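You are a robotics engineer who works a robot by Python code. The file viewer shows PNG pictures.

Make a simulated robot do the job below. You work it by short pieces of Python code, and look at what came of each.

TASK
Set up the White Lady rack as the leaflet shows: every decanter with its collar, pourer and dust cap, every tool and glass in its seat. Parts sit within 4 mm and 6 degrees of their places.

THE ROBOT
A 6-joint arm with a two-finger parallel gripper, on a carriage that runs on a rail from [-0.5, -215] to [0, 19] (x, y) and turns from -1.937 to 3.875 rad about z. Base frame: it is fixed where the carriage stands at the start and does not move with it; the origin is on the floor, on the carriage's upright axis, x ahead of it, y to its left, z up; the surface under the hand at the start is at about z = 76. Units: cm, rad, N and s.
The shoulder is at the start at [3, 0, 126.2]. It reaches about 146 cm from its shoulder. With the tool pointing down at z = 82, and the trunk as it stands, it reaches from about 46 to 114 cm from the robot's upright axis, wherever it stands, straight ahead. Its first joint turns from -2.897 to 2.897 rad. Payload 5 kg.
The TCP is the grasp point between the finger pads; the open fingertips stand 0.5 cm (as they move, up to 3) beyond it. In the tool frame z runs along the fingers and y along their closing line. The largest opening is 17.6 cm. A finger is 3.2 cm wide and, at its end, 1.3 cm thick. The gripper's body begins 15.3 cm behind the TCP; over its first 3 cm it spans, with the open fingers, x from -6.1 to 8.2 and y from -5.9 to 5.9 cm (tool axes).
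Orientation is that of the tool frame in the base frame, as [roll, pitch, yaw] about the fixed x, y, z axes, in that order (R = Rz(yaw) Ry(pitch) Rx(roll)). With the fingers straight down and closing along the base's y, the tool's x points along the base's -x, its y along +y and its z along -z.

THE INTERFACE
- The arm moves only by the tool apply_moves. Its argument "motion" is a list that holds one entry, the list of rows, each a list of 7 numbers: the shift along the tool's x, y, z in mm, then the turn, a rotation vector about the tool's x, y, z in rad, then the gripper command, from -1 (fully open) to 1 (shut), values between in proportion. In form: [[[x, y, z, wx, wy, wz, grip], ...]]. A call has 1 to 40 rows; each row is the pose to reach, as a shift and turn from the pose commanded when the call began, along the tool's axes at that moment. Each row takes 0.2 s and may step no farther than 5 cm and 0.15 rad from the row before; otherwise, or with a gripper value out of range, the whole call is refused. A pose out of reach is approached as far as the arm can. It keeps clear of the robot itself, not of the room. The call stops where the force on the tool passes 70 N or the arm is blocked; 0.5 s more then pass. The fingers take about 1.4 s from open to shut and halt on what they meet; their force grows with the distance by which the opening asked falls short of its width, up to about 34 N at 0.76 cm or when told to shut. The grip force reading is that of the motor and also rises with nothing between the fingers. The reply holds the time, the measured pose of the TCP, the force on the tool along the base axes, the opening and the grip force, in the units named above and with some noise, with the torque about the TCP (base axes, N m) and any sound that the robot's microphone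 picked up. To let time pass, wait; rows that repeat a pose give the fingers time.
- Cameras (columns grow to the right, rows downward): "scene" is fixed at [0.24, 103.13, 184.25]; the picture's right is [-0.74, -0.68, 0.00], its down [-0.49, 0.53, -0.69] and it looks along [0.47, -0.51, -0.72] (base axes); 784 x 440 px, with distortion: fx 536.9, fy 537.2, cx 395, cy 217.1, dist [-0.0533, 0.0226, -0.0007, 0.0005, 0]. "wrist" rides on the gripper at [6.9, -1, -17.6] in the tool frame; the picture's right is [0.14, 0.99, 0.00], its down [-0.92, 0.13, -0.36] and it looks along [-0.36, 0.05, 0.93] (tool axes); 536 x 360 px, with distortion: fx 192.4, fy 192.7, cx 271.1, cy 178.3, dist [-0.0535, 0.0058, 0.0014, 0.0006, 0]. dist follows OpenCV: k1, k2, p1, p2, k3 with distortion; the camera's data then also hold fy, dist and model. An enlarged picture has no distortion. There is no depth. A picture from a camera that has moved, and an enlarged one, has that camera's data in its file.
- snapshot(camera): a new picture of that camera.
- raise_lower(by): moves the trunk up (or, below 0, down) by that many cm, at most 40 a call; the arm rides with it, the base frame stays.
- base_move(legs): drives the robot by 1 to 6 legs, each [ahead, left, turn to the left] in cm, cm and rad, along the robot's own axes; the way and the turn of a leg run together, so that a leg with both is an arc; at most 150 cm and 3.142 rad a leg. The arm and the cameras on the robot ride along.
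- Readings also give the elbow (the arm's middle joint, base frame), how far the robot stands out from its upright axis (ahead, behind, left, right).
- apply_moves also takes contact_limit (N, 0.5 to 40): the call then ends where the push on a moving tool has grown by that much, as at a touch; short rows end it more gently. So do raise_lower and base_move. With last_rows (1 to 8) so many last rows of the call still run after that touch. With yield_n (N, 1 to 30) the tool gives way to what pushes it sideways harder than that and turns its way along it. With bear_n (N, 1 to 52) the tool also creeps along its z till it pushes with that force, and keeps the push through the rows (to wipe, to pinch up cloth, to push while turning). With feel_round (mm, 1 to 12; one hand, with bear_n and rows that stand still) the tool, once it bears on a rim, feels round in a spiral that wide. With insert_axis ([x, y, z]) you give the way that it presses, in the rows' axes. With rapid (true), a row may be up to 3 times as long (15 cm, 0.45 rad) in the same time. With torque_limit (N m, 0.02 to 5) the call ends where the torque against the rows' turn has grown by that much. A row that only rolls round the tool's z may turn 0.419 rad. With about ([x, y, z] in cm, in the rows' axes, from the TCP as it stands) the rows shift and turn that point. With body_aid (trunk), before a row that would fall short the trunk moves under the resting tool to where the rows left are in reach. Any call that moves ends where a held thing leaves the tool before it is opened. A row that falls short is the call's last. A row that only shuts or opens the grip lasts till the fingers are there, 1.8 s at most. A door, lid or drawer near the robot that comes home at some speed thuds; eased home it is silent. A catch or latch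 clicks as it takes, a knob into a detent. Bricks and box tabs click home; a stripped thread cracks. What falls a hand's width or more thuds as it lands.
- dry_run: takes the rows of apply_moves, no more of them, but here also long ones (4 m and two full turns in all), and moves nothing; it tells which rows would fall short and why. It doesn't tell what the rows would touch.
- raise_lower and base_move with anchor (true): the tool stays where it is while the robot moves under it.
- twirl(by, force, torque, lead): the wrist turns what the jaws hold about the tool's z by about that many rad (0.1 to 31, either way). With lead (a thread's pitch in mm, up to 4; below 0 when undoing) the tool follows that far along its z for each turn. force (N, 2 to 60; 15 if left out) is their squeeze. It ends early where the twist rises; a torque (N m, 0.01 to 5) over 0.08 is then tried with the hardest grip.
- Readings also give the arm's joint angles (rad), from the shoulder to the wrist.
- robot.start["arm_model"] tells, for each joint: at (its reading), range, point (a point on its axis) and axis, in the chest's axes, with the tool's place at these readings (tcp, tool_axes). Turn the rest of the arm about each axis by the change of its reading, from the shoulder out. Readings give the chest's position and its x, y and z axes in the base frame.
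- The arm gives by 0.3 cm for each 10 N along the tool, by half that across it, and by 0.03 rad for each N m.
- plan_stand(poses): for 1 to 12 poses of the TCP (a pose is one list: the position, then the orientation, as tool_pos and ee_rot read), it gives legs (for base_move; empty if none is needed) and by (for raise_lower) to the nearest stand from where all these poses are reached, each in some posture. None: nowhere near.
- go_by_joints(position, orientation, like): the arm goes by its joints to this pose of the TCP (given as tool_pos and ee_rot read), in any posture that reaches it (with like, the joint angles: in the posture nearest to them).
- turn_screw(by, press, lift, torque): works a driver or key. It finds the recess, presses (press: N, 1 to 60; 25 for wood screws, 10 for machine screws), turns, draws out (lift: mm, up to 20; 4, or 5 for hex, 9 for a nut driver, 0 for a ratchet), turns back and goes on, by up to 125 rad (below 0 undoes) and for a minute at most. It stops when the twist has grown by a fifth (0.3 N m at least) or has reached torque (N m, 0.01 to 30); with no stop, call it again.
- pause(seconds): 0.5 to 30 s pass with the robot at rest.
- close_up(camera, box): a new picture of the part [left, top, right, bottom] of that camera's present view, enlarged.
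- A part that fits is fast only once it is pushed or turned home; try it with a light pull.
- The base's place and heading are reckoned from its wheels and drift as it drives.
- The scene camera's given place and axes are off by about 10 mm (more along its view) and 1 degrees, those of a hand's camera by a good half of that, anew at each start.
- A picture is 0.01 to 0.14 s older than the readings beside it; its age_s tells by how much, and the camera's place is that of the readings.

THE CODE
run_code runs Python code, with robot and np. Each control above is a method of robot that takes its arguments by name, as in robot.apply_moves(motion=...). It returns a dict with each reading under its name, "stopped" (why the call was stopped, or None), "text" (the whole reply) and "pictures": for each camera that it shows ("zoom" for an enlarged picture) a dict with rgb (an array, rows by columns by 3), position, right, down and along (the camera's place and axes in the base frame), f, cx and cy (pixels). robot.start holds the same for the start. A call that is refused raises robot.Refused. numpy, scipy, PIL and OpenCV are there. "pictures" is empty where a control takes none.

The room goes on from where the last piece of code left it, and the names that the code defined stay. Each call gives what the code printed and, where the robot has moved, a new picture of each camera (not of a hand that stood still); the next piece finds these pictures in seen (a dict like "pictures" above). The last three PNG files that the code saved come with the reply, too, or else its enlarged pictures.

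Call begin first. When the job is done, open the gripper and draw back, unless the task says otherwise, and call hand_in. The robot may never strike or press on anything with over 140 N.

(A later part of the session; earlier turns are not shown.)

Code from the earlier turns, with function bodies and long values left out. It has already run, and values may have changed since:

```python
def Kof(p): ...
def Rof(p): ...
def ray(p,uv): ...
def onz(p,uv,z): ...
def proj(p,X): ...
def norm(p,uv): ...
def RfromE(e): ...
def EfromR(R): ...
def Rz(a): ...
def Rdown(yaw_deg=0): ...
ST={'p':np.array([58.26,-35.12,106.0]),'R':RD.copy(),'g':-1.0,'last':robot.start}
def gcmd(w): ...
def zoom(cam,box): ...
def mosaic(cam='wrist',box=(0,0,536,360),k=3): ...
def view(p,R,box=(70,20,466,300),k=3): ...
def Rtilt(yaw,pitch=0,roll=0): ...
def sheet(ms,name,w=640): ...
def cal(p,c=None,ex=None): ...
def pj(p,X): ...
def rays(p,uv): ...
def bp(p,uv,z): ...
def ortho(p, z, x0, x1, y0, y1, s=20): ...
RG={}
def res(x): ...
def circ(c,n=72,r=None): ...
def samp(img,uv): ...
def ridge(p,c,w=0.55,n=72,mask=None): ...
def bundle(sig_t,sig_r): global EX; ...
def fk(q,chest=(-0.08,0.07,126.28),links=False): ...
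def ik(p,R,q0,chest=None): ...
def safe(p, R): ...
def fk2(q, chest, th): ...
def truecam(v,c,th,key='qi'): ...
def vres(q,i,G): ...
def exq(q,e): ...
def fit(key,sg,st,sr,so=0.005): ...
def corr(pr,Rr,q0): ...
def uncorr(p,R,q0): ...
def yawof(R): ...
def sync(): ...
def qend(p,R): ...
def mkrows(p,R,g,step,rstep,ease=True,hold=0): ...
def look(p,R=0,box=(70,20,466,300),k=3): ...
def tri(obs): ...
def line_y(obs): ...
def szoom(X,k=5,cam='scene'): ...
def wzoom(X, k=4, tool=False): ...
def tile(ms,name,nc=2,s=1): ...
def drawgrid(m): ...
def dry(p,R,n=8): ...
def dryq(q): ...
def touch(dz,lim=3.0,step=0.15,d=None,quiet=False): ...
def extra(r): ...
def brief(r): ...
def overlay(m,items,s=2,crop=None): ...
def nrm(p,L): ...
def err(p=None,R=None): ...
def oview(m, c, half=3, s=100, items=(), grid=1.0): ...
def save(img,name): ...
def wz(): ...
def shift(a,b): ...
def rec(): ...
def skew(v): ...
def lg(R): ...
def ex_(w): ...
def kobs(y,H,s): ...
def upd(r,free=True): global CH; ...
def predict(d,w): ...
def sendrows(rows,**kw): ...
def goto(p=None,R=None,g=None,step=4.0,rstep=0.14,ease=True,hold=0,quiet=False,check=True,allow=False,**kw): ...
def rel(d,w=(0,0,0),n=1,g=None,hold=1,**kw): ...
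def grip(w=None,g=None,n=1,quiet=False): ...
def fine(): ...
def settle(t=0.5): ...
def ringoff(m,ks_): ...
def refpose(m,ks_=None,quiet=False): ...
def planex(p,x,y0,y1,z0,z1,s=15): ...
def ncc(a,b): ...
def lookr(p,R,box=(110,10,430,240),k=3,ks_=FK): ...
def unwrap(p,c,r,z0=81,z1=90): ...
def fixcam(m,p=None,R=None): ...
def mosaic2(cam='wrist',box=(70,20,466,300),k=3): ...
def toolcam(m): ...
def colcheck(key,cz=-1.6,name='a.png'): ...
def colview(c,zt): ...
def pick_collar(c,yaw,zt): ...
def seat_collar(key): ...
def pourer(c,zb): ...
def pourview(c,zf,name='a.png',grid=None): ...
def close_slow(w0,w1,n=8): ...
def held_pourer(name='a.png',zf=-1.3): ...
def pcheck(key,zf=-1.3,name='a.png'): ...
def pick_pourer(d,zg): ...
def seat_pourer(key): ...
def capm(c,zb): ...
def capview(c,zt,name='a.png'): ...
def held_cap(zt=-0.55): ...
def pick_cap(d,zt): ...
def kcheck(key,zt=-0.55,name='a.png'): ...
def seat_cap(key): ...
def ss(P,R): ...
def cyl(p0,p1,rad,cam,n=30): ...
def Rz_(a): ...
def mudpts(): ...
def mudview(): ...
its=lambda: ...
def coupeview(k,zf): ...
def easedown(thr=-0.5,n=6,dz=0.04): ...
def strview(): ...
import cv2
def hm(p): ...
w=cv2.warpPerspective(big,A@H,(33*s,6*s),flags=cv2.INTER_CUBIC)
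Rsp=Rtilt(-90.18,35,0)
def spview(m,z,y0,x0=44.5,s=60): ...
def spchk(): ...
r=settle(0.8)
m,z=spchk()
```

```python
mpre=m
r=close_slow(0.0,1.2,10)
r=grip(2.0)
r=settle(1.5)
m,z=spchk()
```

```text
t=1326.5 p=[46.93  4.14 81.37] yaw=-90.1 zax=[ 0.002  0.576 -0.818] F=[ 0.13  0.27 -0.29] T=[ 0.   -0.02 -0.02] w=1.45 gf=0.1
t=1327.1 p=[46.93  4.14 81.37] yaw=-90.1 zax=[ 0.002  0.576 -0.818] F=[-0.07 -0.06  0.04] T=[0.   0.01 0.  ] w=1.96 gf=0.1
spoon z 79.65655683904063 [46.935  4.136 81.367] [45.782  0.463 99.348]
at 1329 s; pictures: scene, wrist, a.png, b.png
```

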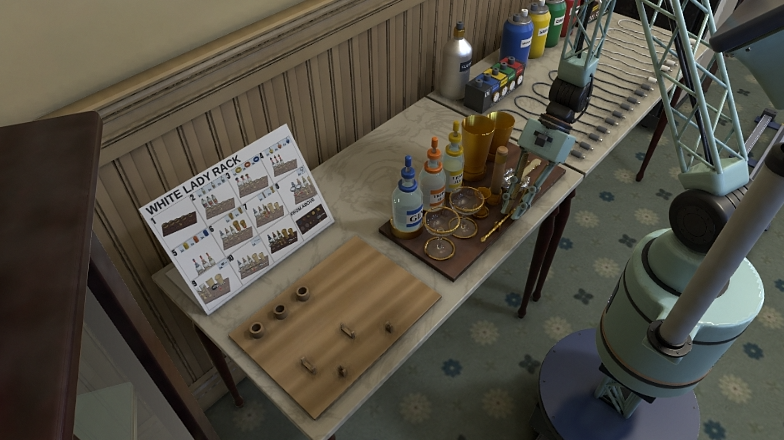

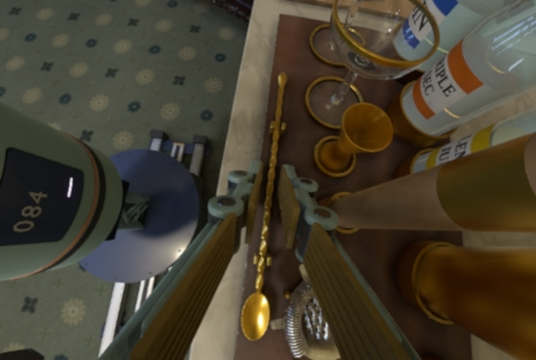

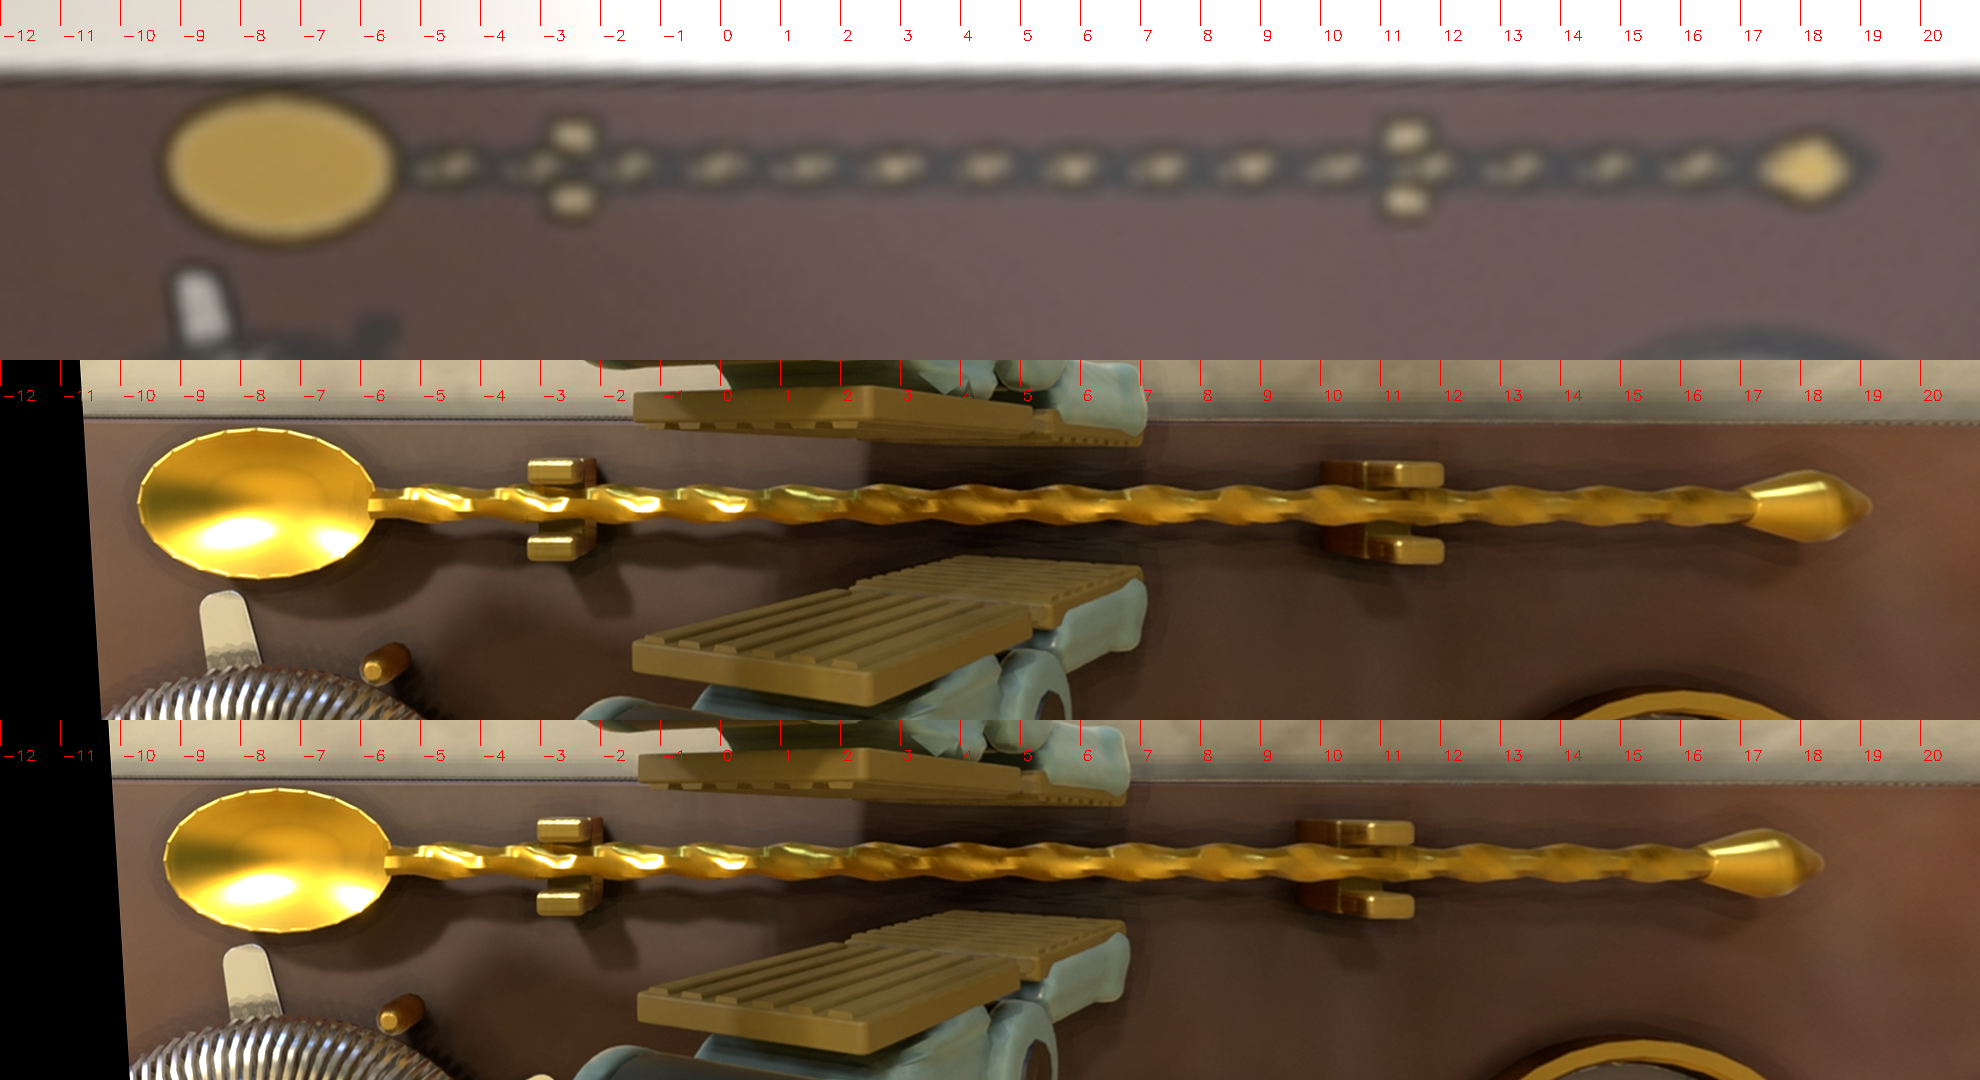

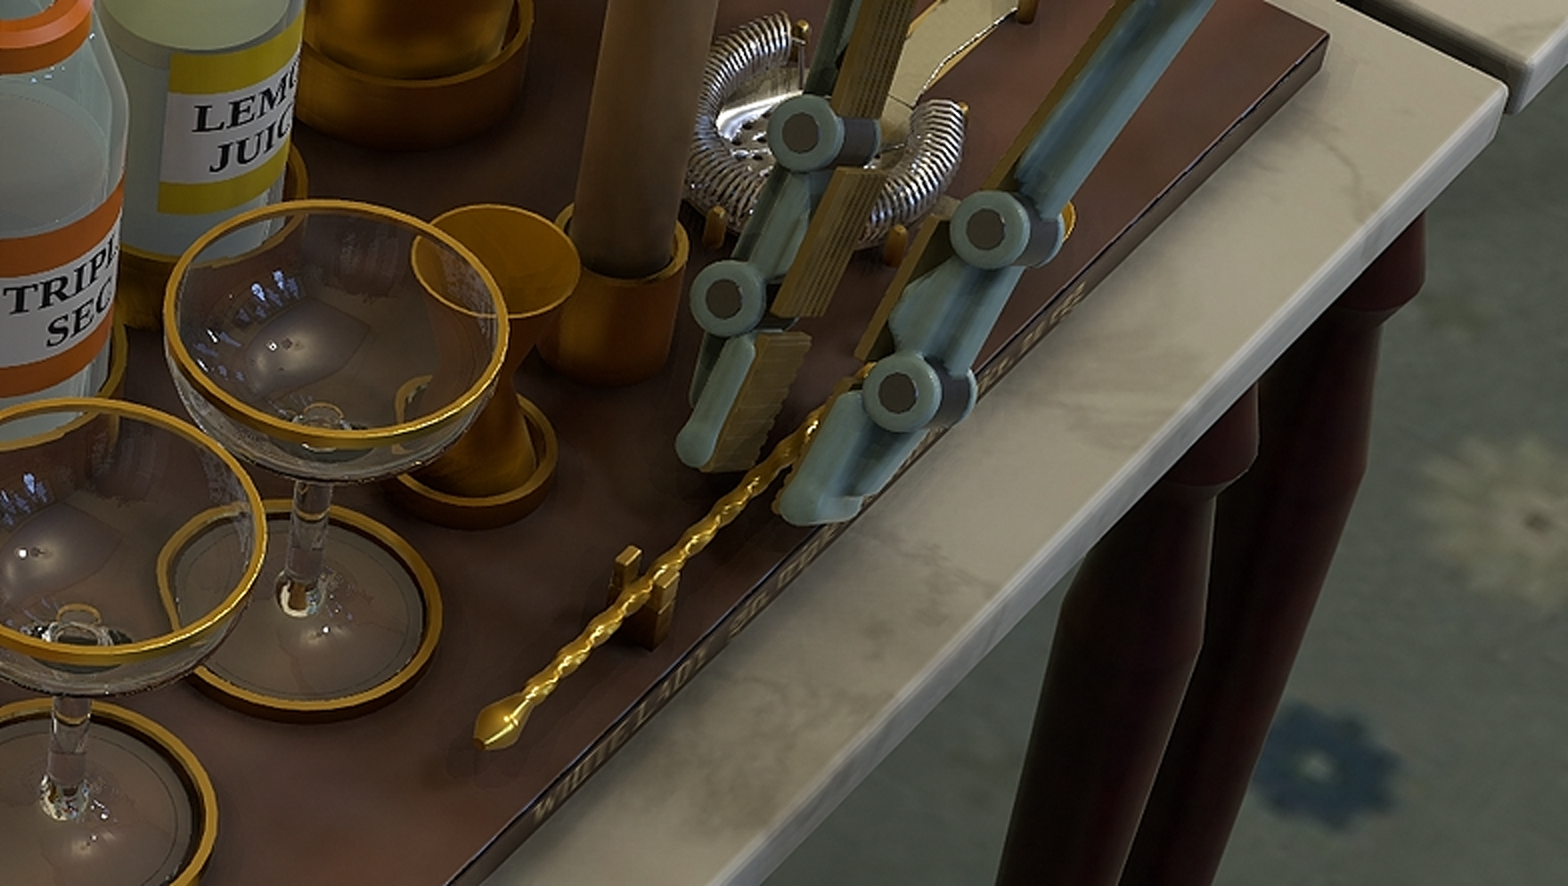

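```python
Rc=ST['tR'].copy()
r=goto(ST['tp']-Rc[:,2]*6,Rc,step=0.8,contact_limit=3); print(r['stopped'])
r=goto([47.2,-3,94],Rc,step=2)
r=goto([50,-6,103],Rc,step=2.5)
r=goto([56,-4,110],Rtilt(-45,10,0),step=3)
r=goto([57,5,110],Rdown(0),step=3,g=-1)
settle(0.5)
mF=mosaic2('wrist',(110,60,440,250),4)
save(overlay(mF,[],1.3),'a.png')
zs=[szoom(X,5) for X in ([62,18,88],[58,-6,85])]
save(cv2.resize(zs[0]['rgb'],None,fx=2.2,fy=2.2,interpolation=cv2.INTER_CUBIC),'b.png')
save(cv2.resize(zs[1]['rgb'],None,fx=2.2,fy=2.2,interpolation=cv2.INTER_CUBIC),'c.png')
```

```text
t=1331.8 p=[46.98  0.75 86.27] yaw=-90.1 zax=[ 0.003  0.576 -0.818] F=[-0.1  0.3  0.6] T=[-0.02 -0.02 -0.01] w=1.96 gf=0.0
None
t=1333.8 p=[47.14 -3.03 93.94] yaw=-90.1 zax=[ 0.004  0.576 -0.818] F=[-0.1  0.  -0.2] T=[-0.07 -0.01 -0.03] w=1.96 gf=0.1
t=1335.4 p=[ 50.05  -5.96 103.  ] yaw=-90.0 zax=[ 0.002  0.574 -0.819] F=[-0.1  0.6  0.2] T=[ 0.01  0.03 -0.03] w=1.96 gf=0.1
t=1337.8 p=[ 55.97  -4.   110.01] yaw=-45.2 zax=[-0.125  0.122 -0.985] F=[-0.5 -0.5 -0.2] T=[-0.03 -0.06 -0.04] w=1.96 gf=0.0
t=1340.0 p=[ 56.98   5.   110.12] yaw=-0.1 zax=[ 0.001  0.    -1.   ] F=[-0.9  0.5  0. ] T=[ 0.08 -0.05 -0.01] w=17.61 gf=0.1
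at 1340 s; pictures: scene, wrist, a.png, b.png, c.png
```

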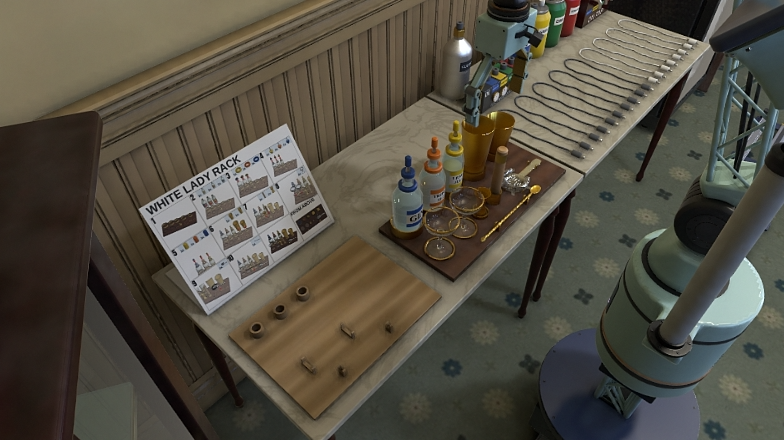

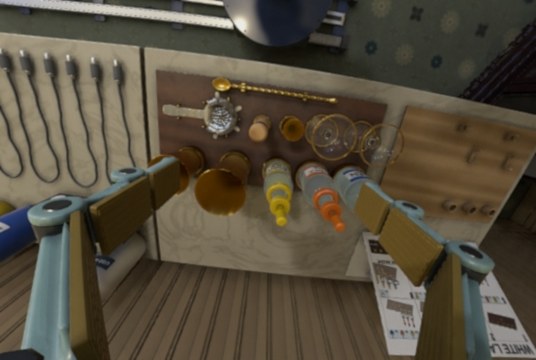

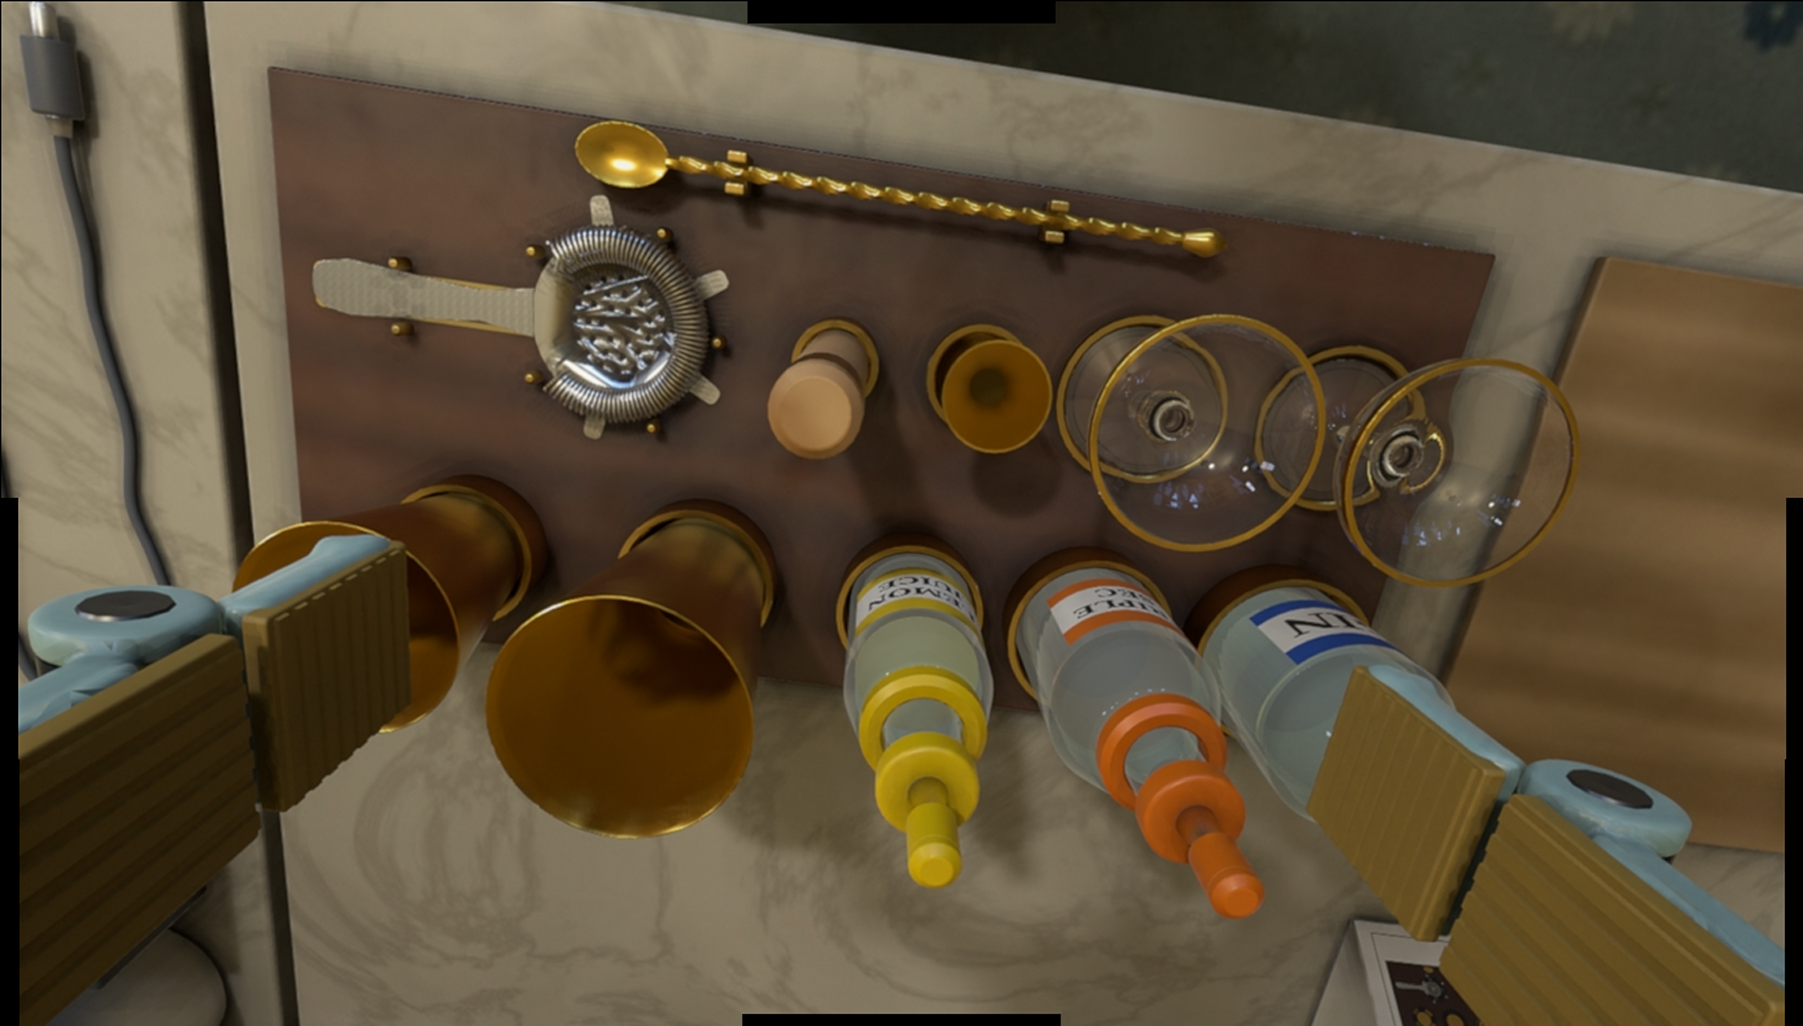

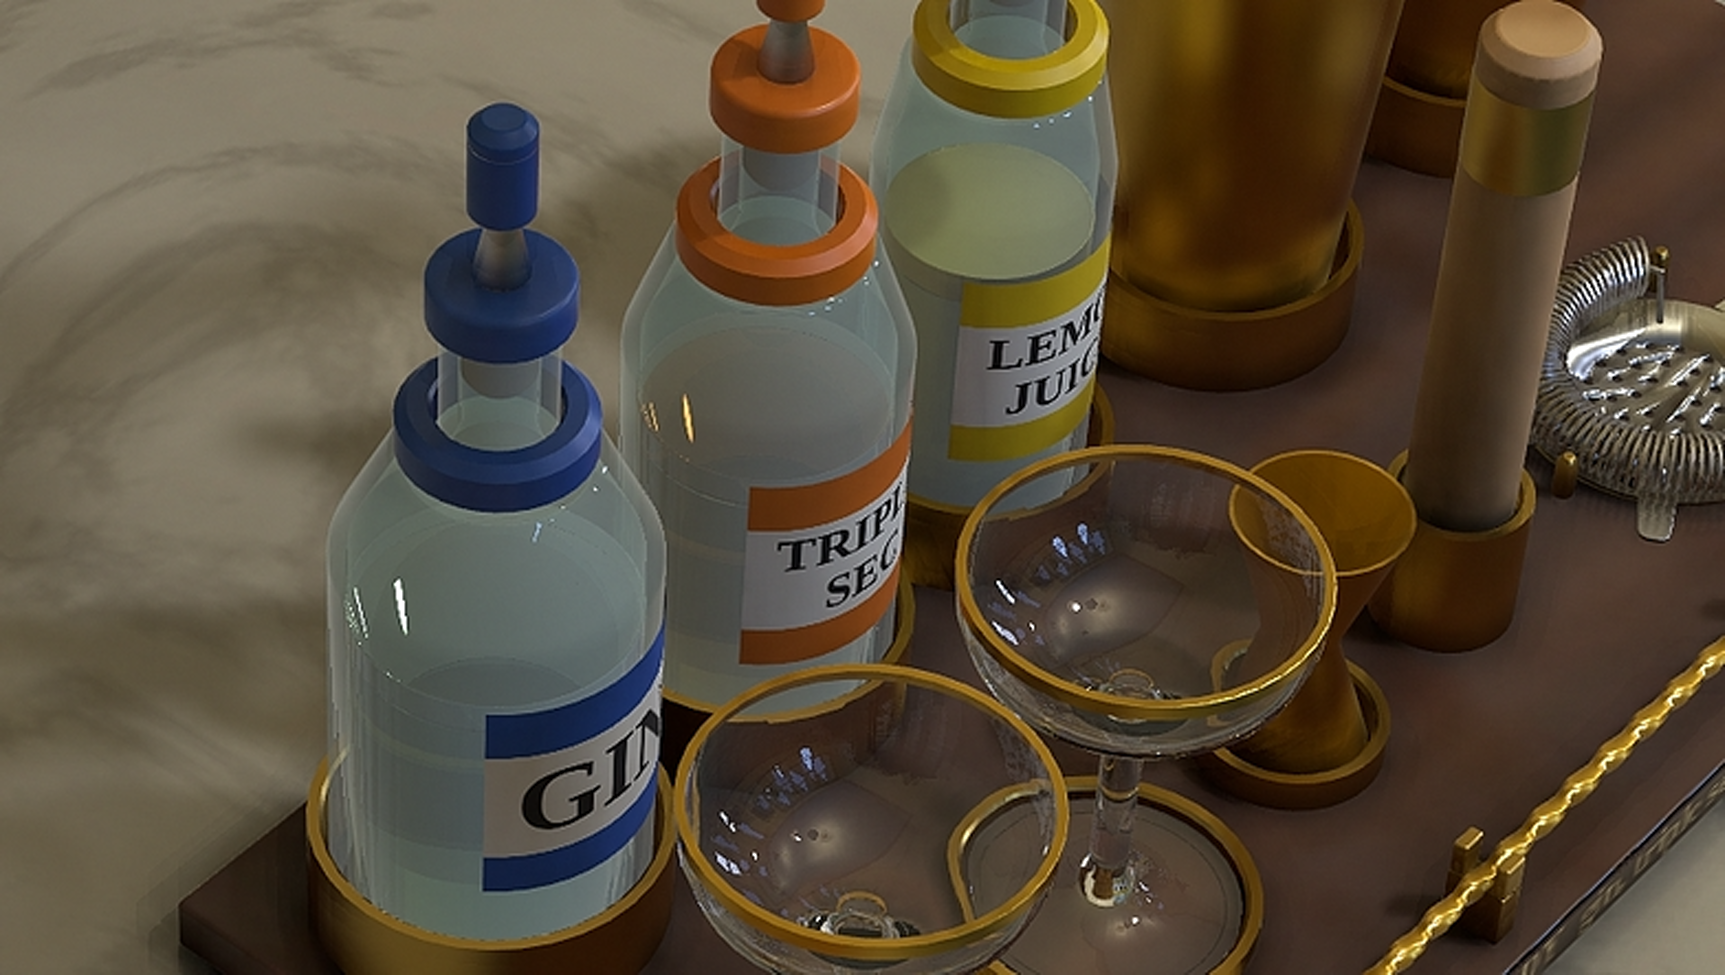

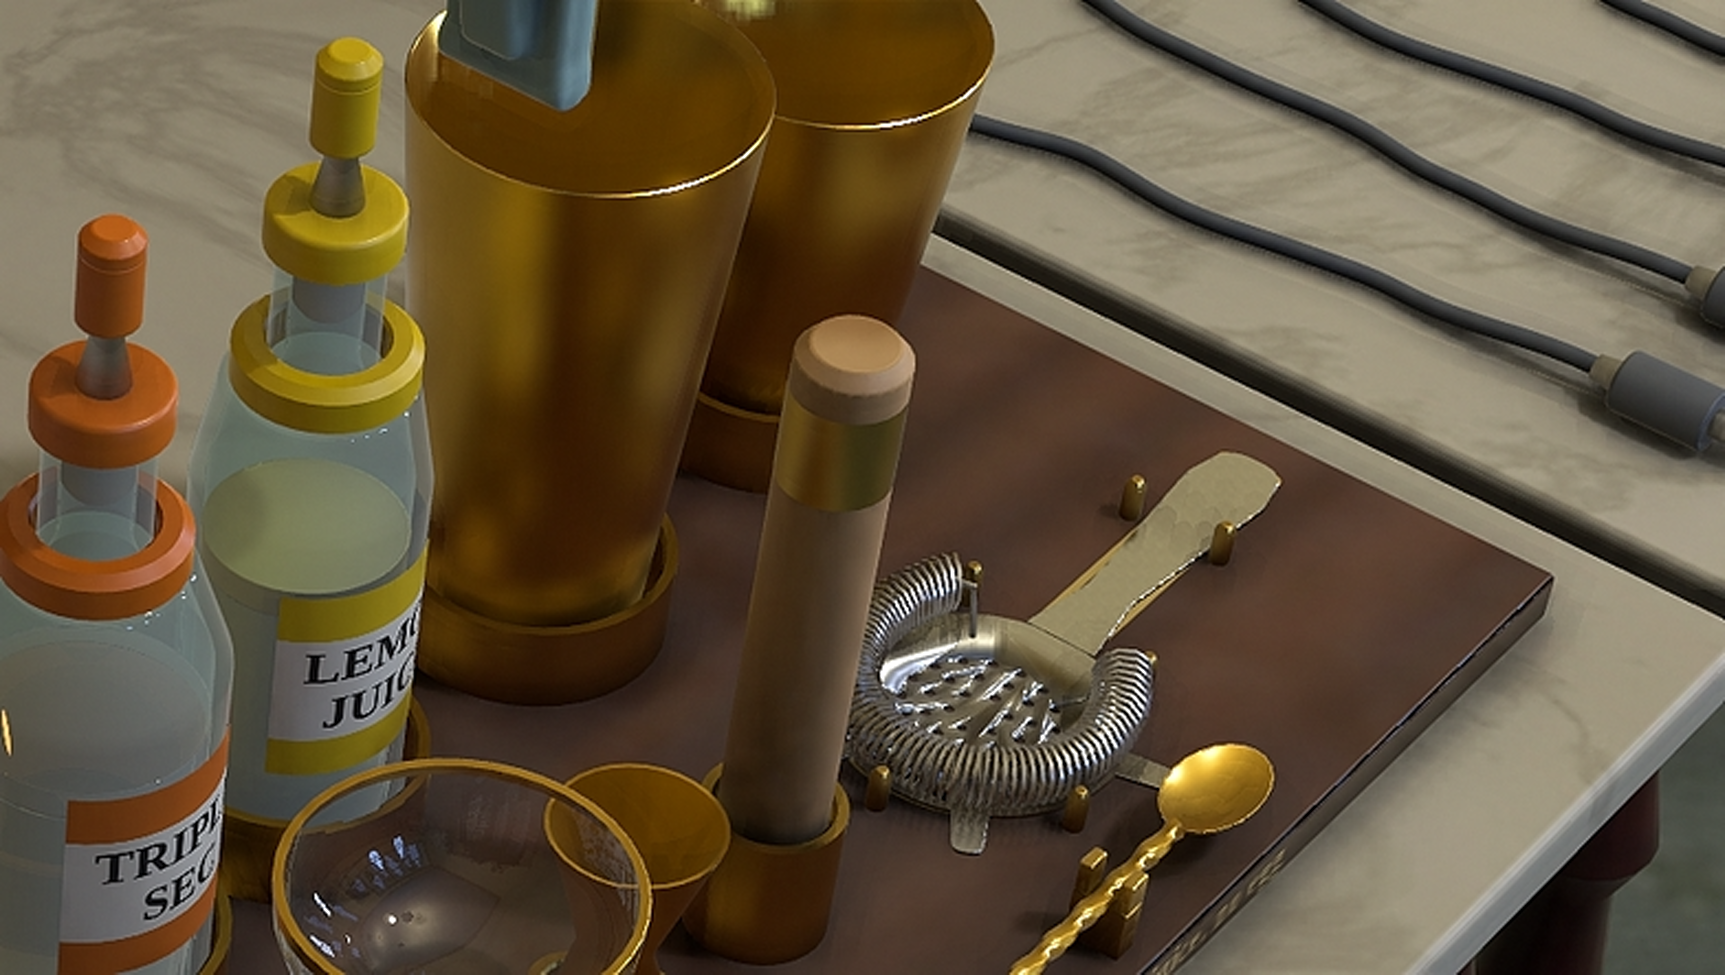

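```python
mFr=refpose(mF,['mud','jig','tinL','tinS','lemon','triple'])
save(np.vstack([w,spview(mFr,79.75,-12),spview(mFr,80.4,-12)]),'a.png')
zb=szoom([47.3,-7.4,79.7],6)
t=np.linspace(0,2*np.pi,40)
def ell(roll,zc=79.75):
    a=np.radians(roll); return np.stack([47.28+1.25*np.cos(t)*np.cos(a),-7.45+1.97*np.sin(t),zc+1.25*np.cos(t)*np.sin(a)],1)
ims=[oview(zb,(47.28,-7.45,79.75),3,110,[ell(0)]),oview(mFr,(47.28,-7.45,79.75),3,110,[ell(0)])]
tile(ims,'b.png',2,1)
its=[[*RG['mud'][:2],96.6,1.44],[*RG['jig'][:2],85.9,2.25],[*RG['cA'][:2],89.1,4.47],[*RG['cB'][:2],89.1,4.47],[*RG['tinL'][:2],95.75,4.7],[*RG['tinS'][:2],91.4,4.35]]+[[*RG[x][:2],102.5,0.9] for x in ('lemon','triple','gin')]
save(overlay(mFr,its,1.4),'c.png')
```

```text
refpose {'mud': 44, 'jig': 34, 'tinL': 28, 'tinS': 36, 'lemon': 42, 'triple': 35} [ 0.066 -0.101 -0.031] [ 0.882 -1.12  -1.583] med 0.020329575772709774
at 1340 s; pictures: a.png, b.png, c.png
```

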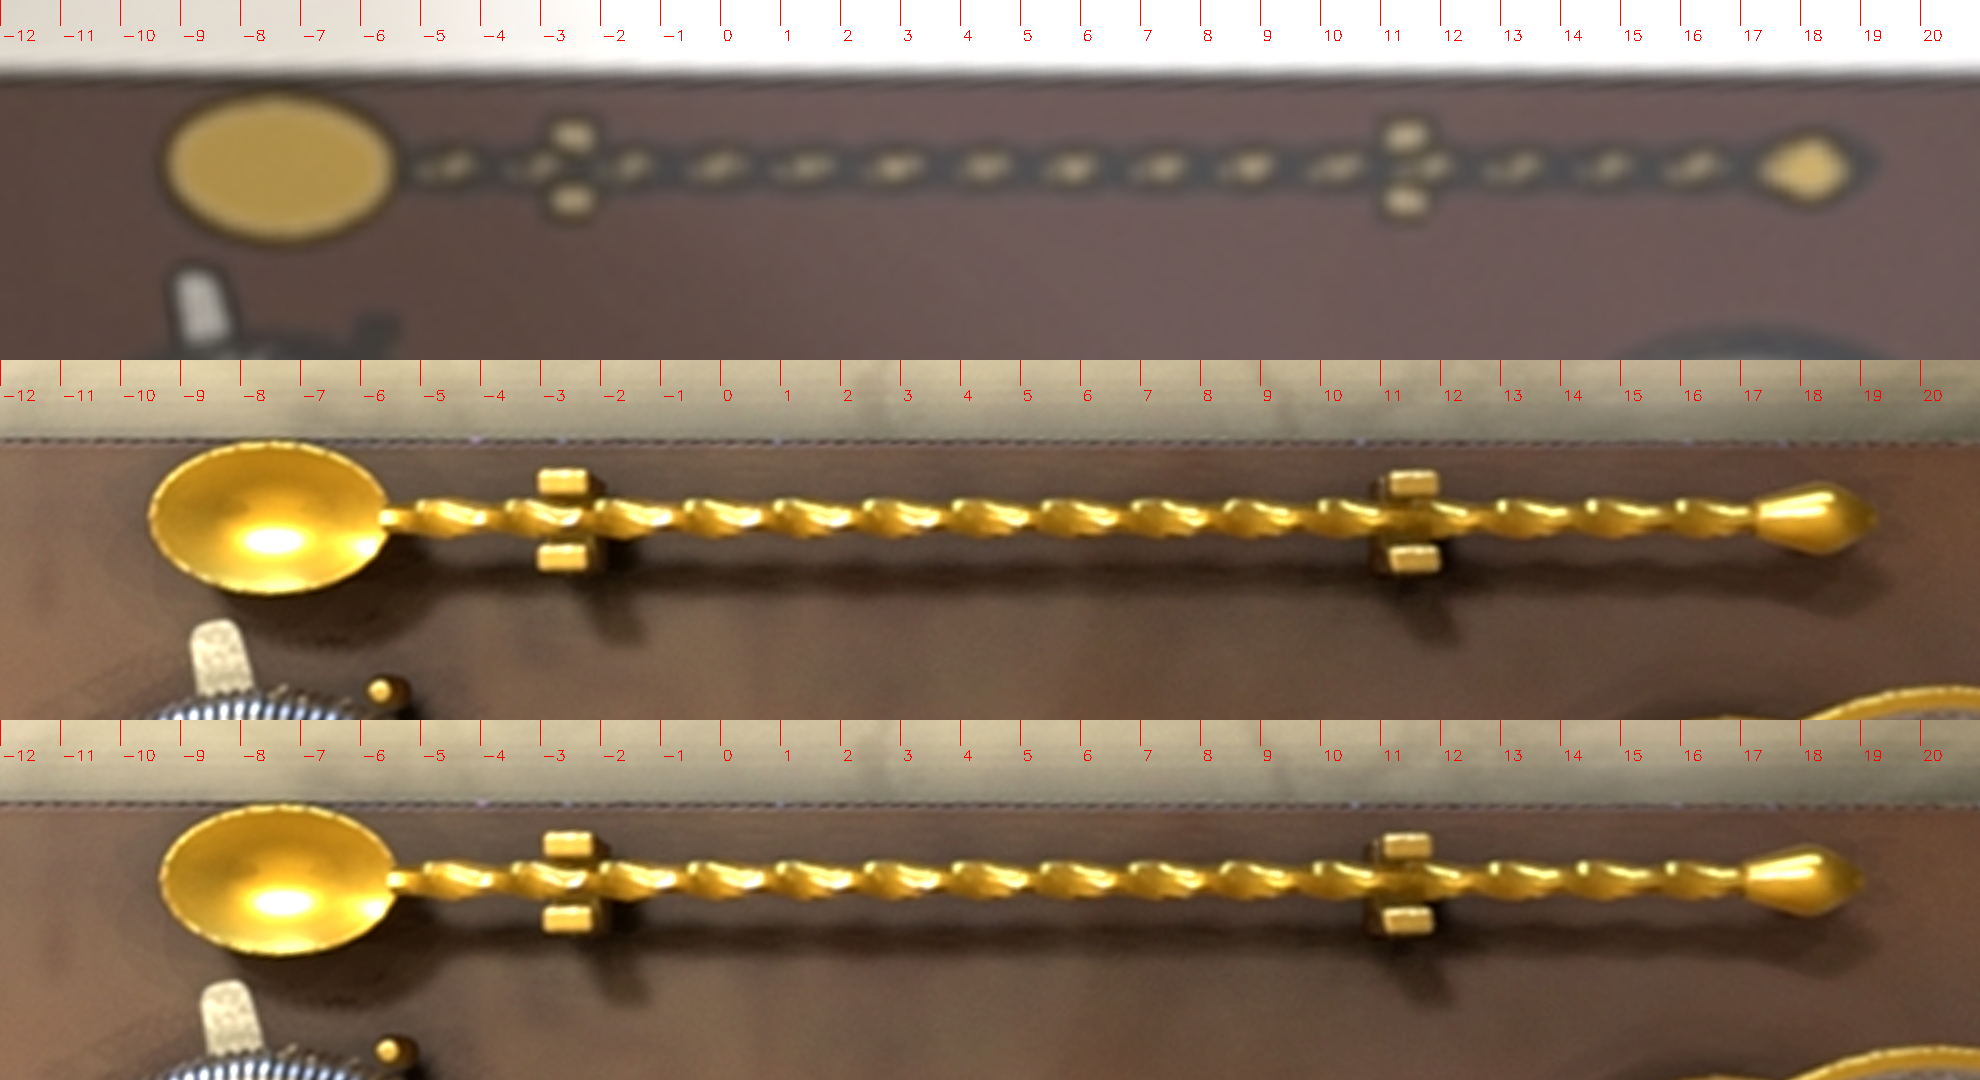

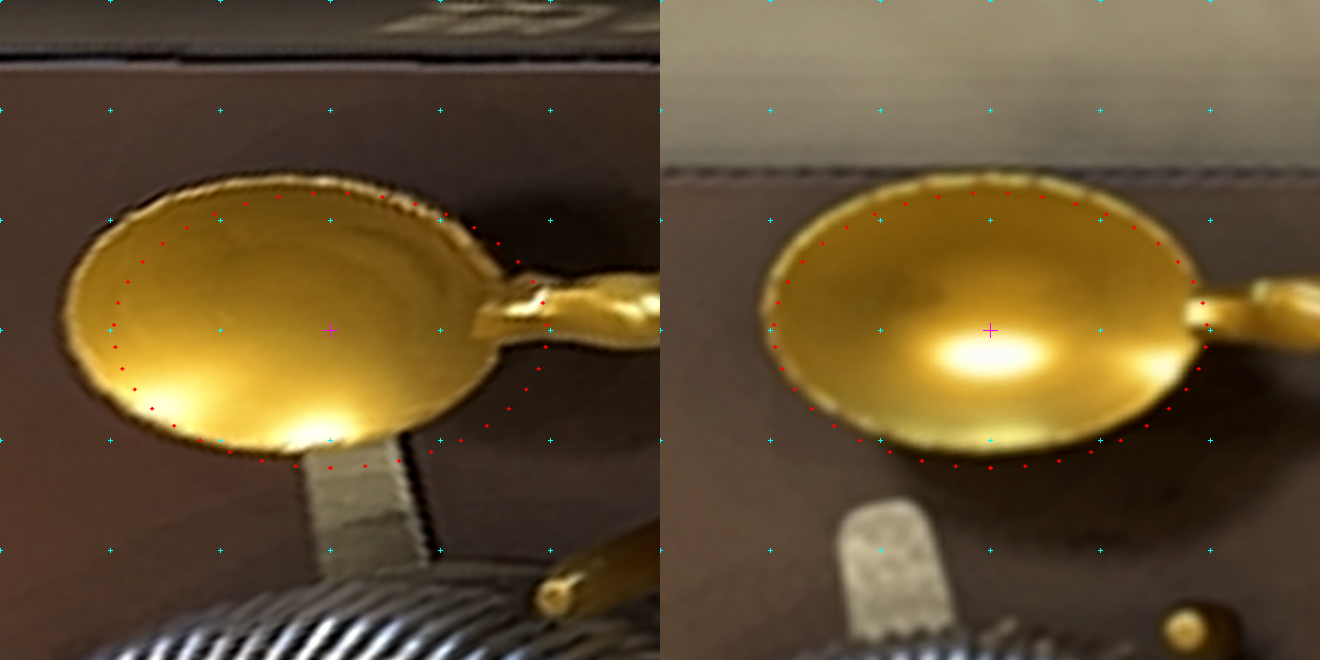

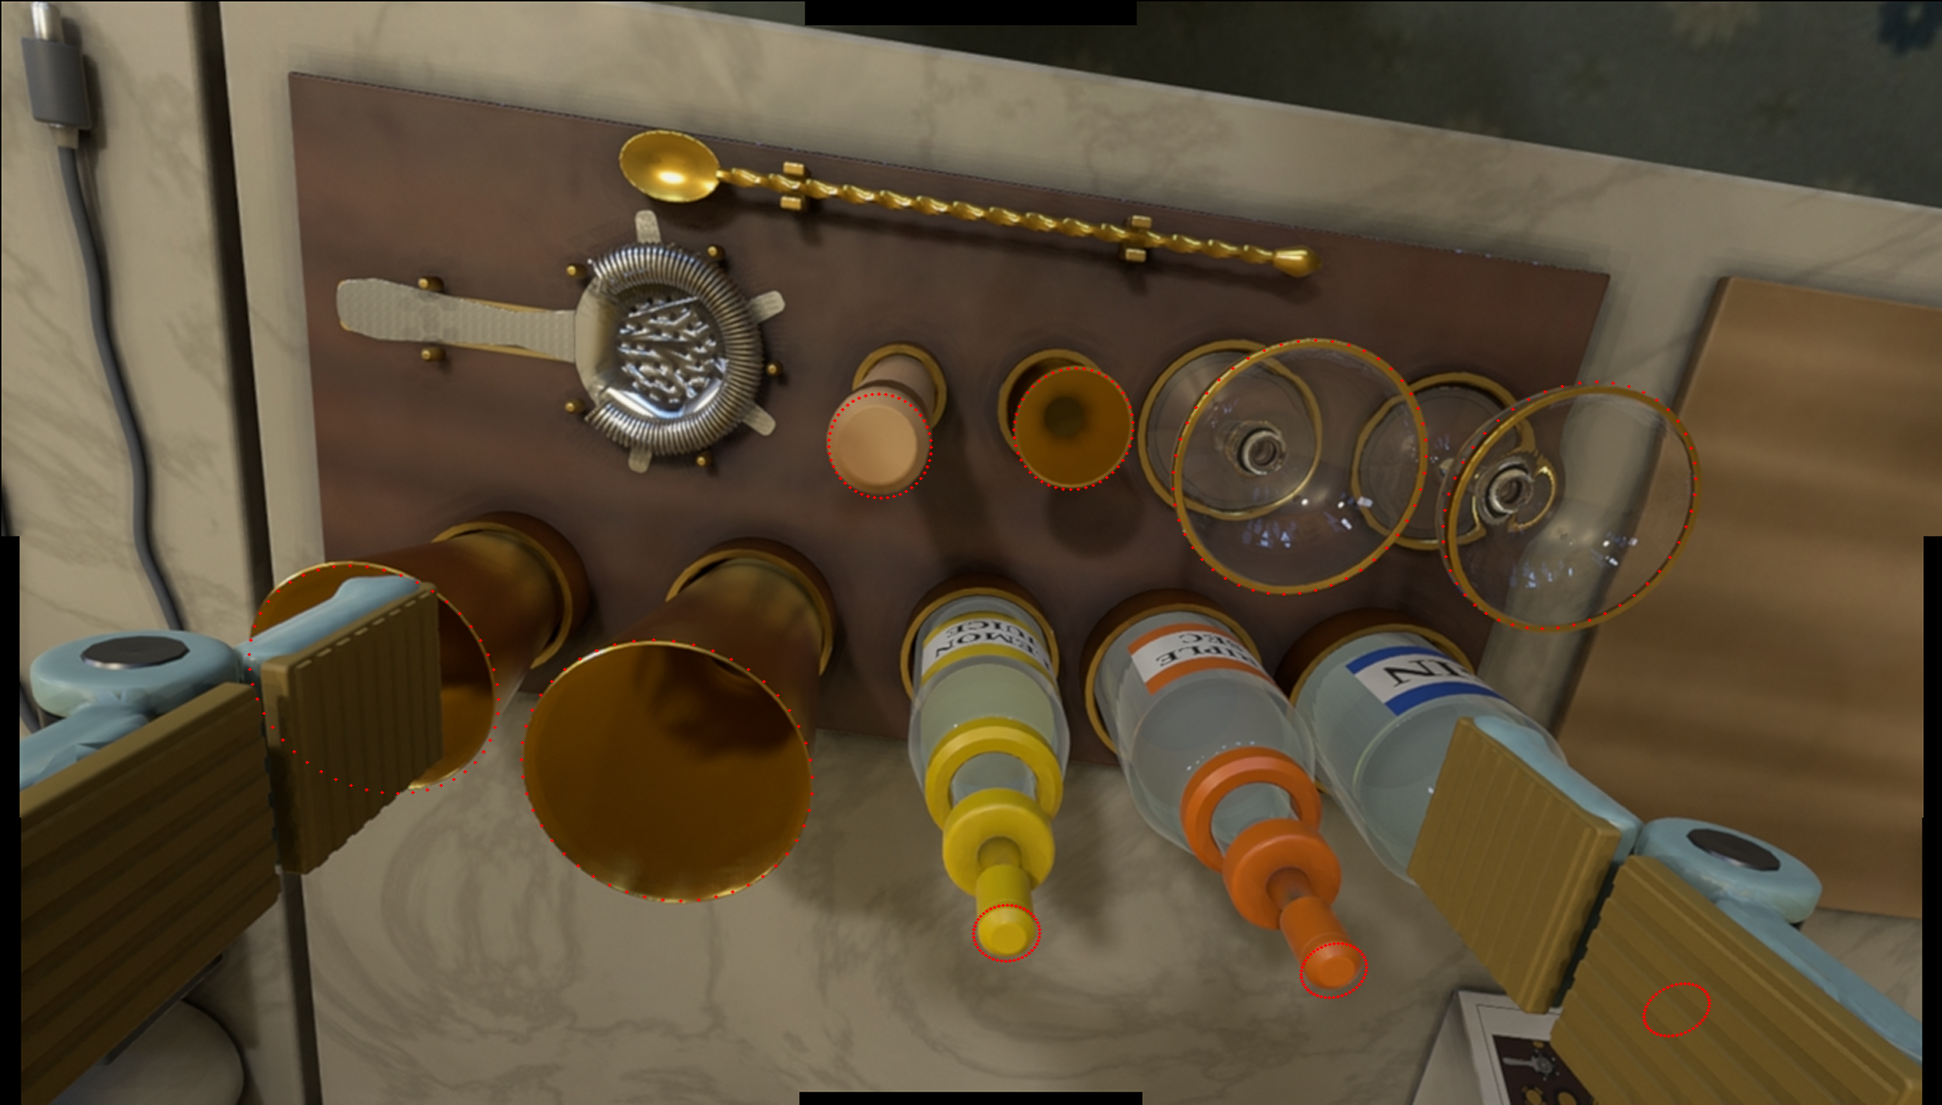

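```python
r=goto([64,-6,124],Rdown(0),step=3,g=-1)
r=settle(4.0); print(brief(r))
ms=mosaic2('scene',(350,100,590,290),5)
save(overlay(ms,[[*RG[x][:2],102.5,0.9] for x in ('lemon','triple','gin')],1.5),'a.png')
```

```text
t=1342.9 p=[ 63.99  -6.05 124.03] yaw=-0.1 zax=[ 0.001  0.002 -1.   ] F=[-0.5 -0.4  0. ] T=[ 0.01  0.03 -0.03] w=17.61 gf=0.0
t=1346.9 p=[ 63.99  -6.05 124.01] yaw=-0.1 zax=[ 0.001  0.001 -1.   ] F=[-0.03 -0.05  0.04] T=[ 0.03  0.01 -0.02] w=17.61 gf=0.0
at 1347 s; pictures: scene, wrist, a.png
```

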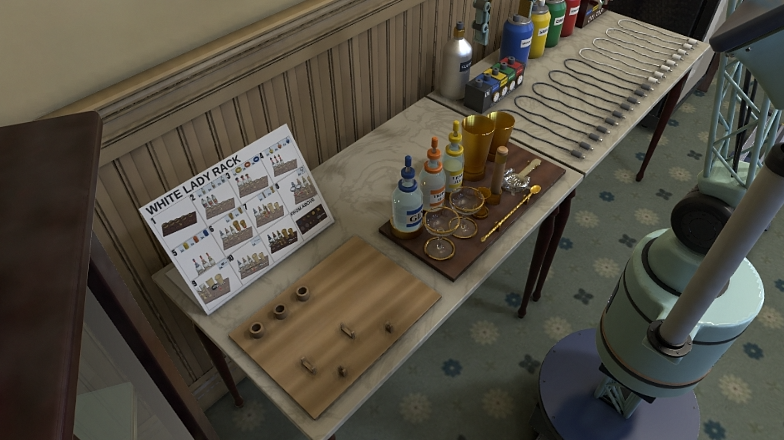

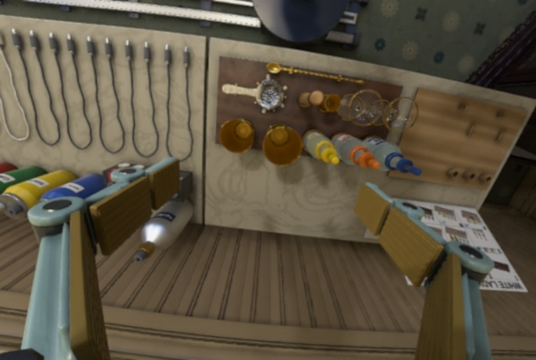

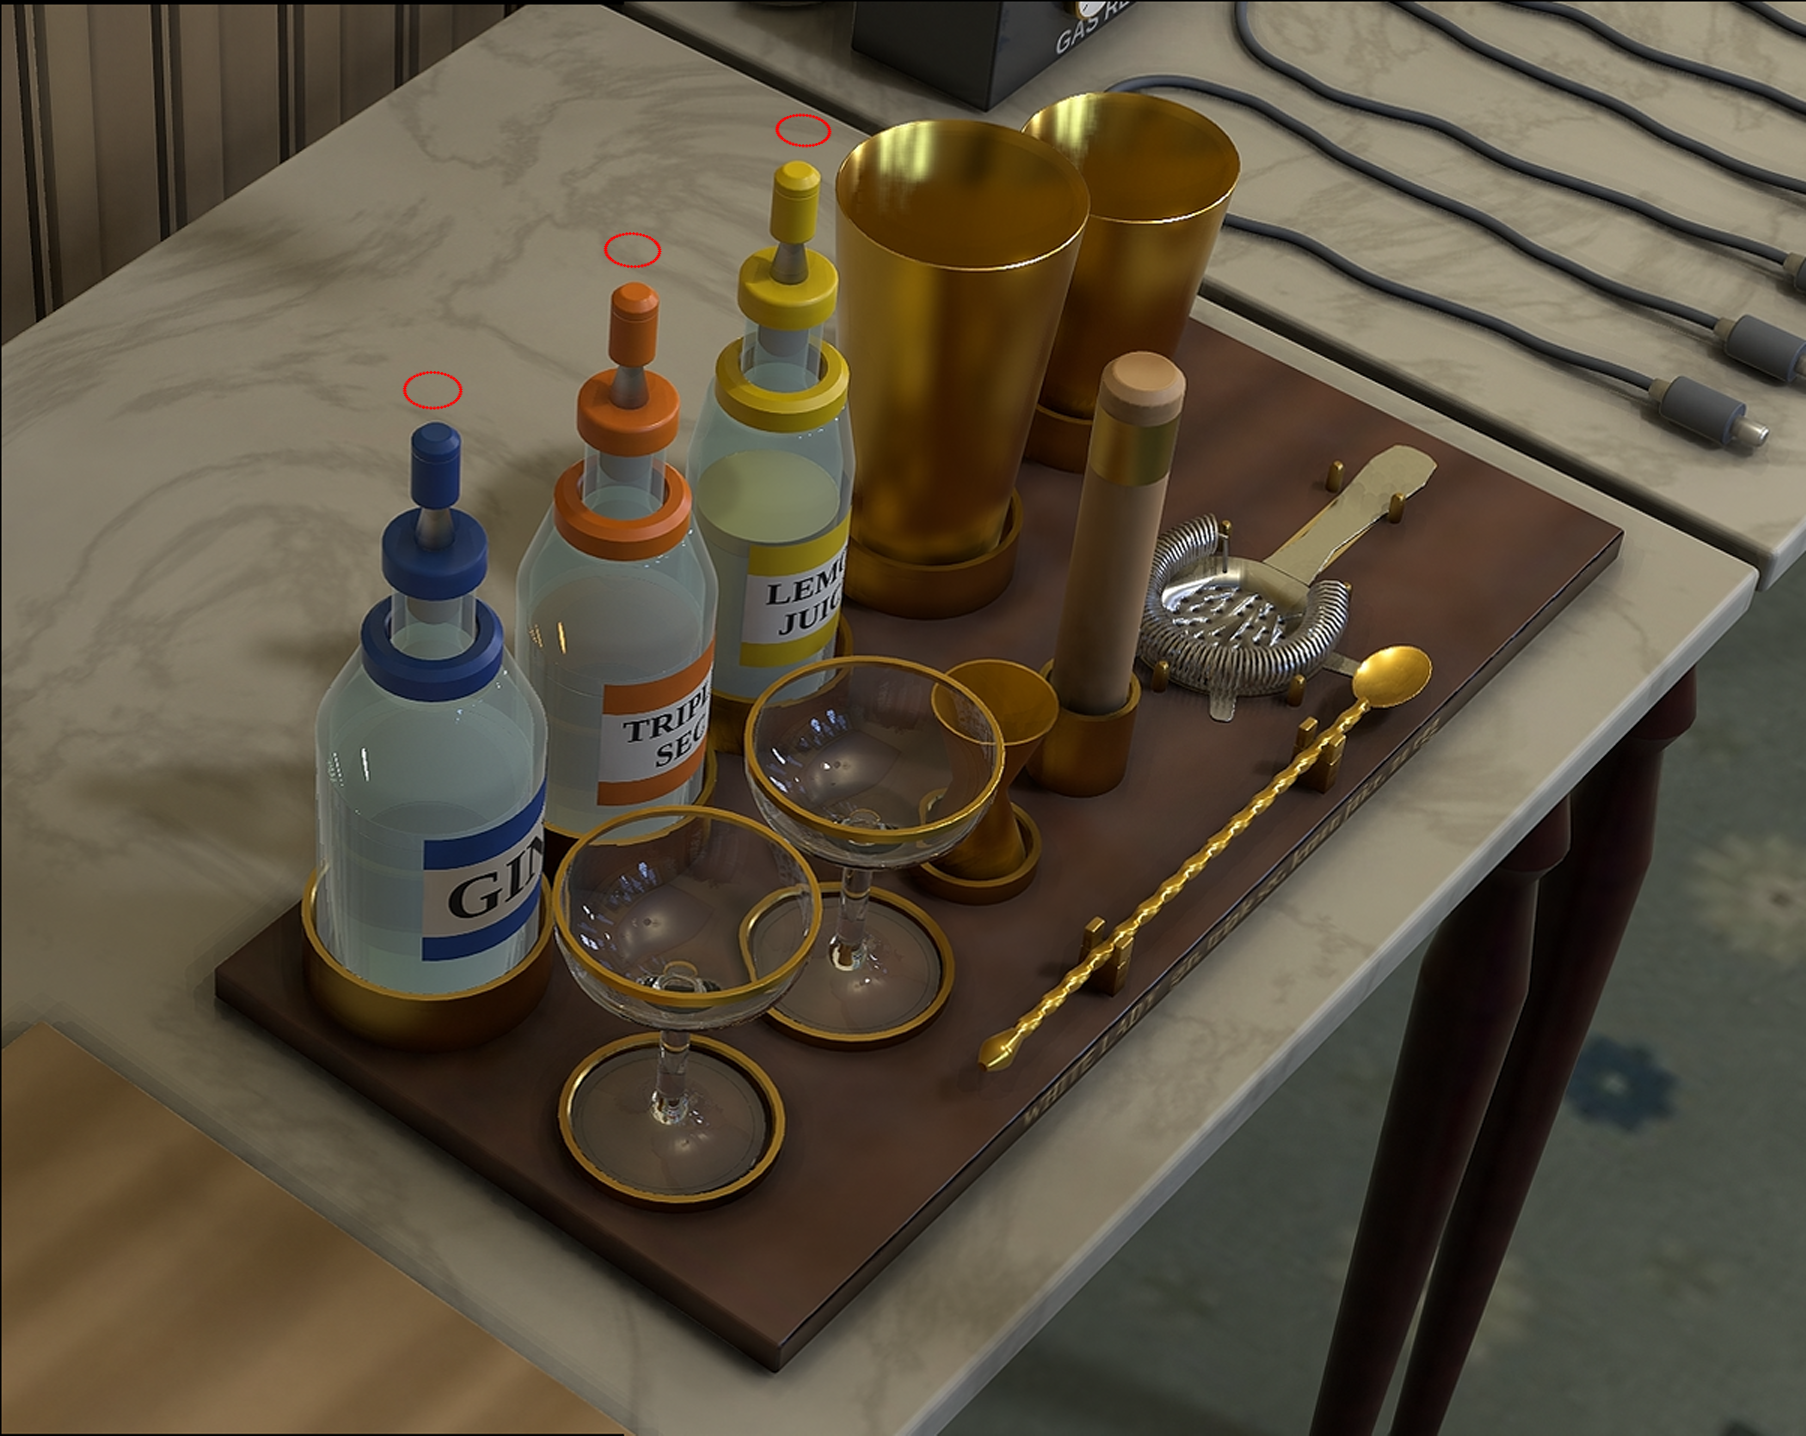

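```python
its=[[*RG[x][:2],102.5,0.9] for x in ('lemon','triple','gin')]+[list(RG[x]) for x in ('gin','cB','cA','mud')]
z=szoom([63,18,92],4)
a=overlay(z,its,2)
b=overlay(ms,its,0.8)
print(z['position'],ms['position'])
save(a,'a.png'); save(b,'b.png')
```

```text
[  1.342 103.153 184.98 ] [  0.24 103.13 184.25]
at 1347 s; pictures: a.png, b.png
```

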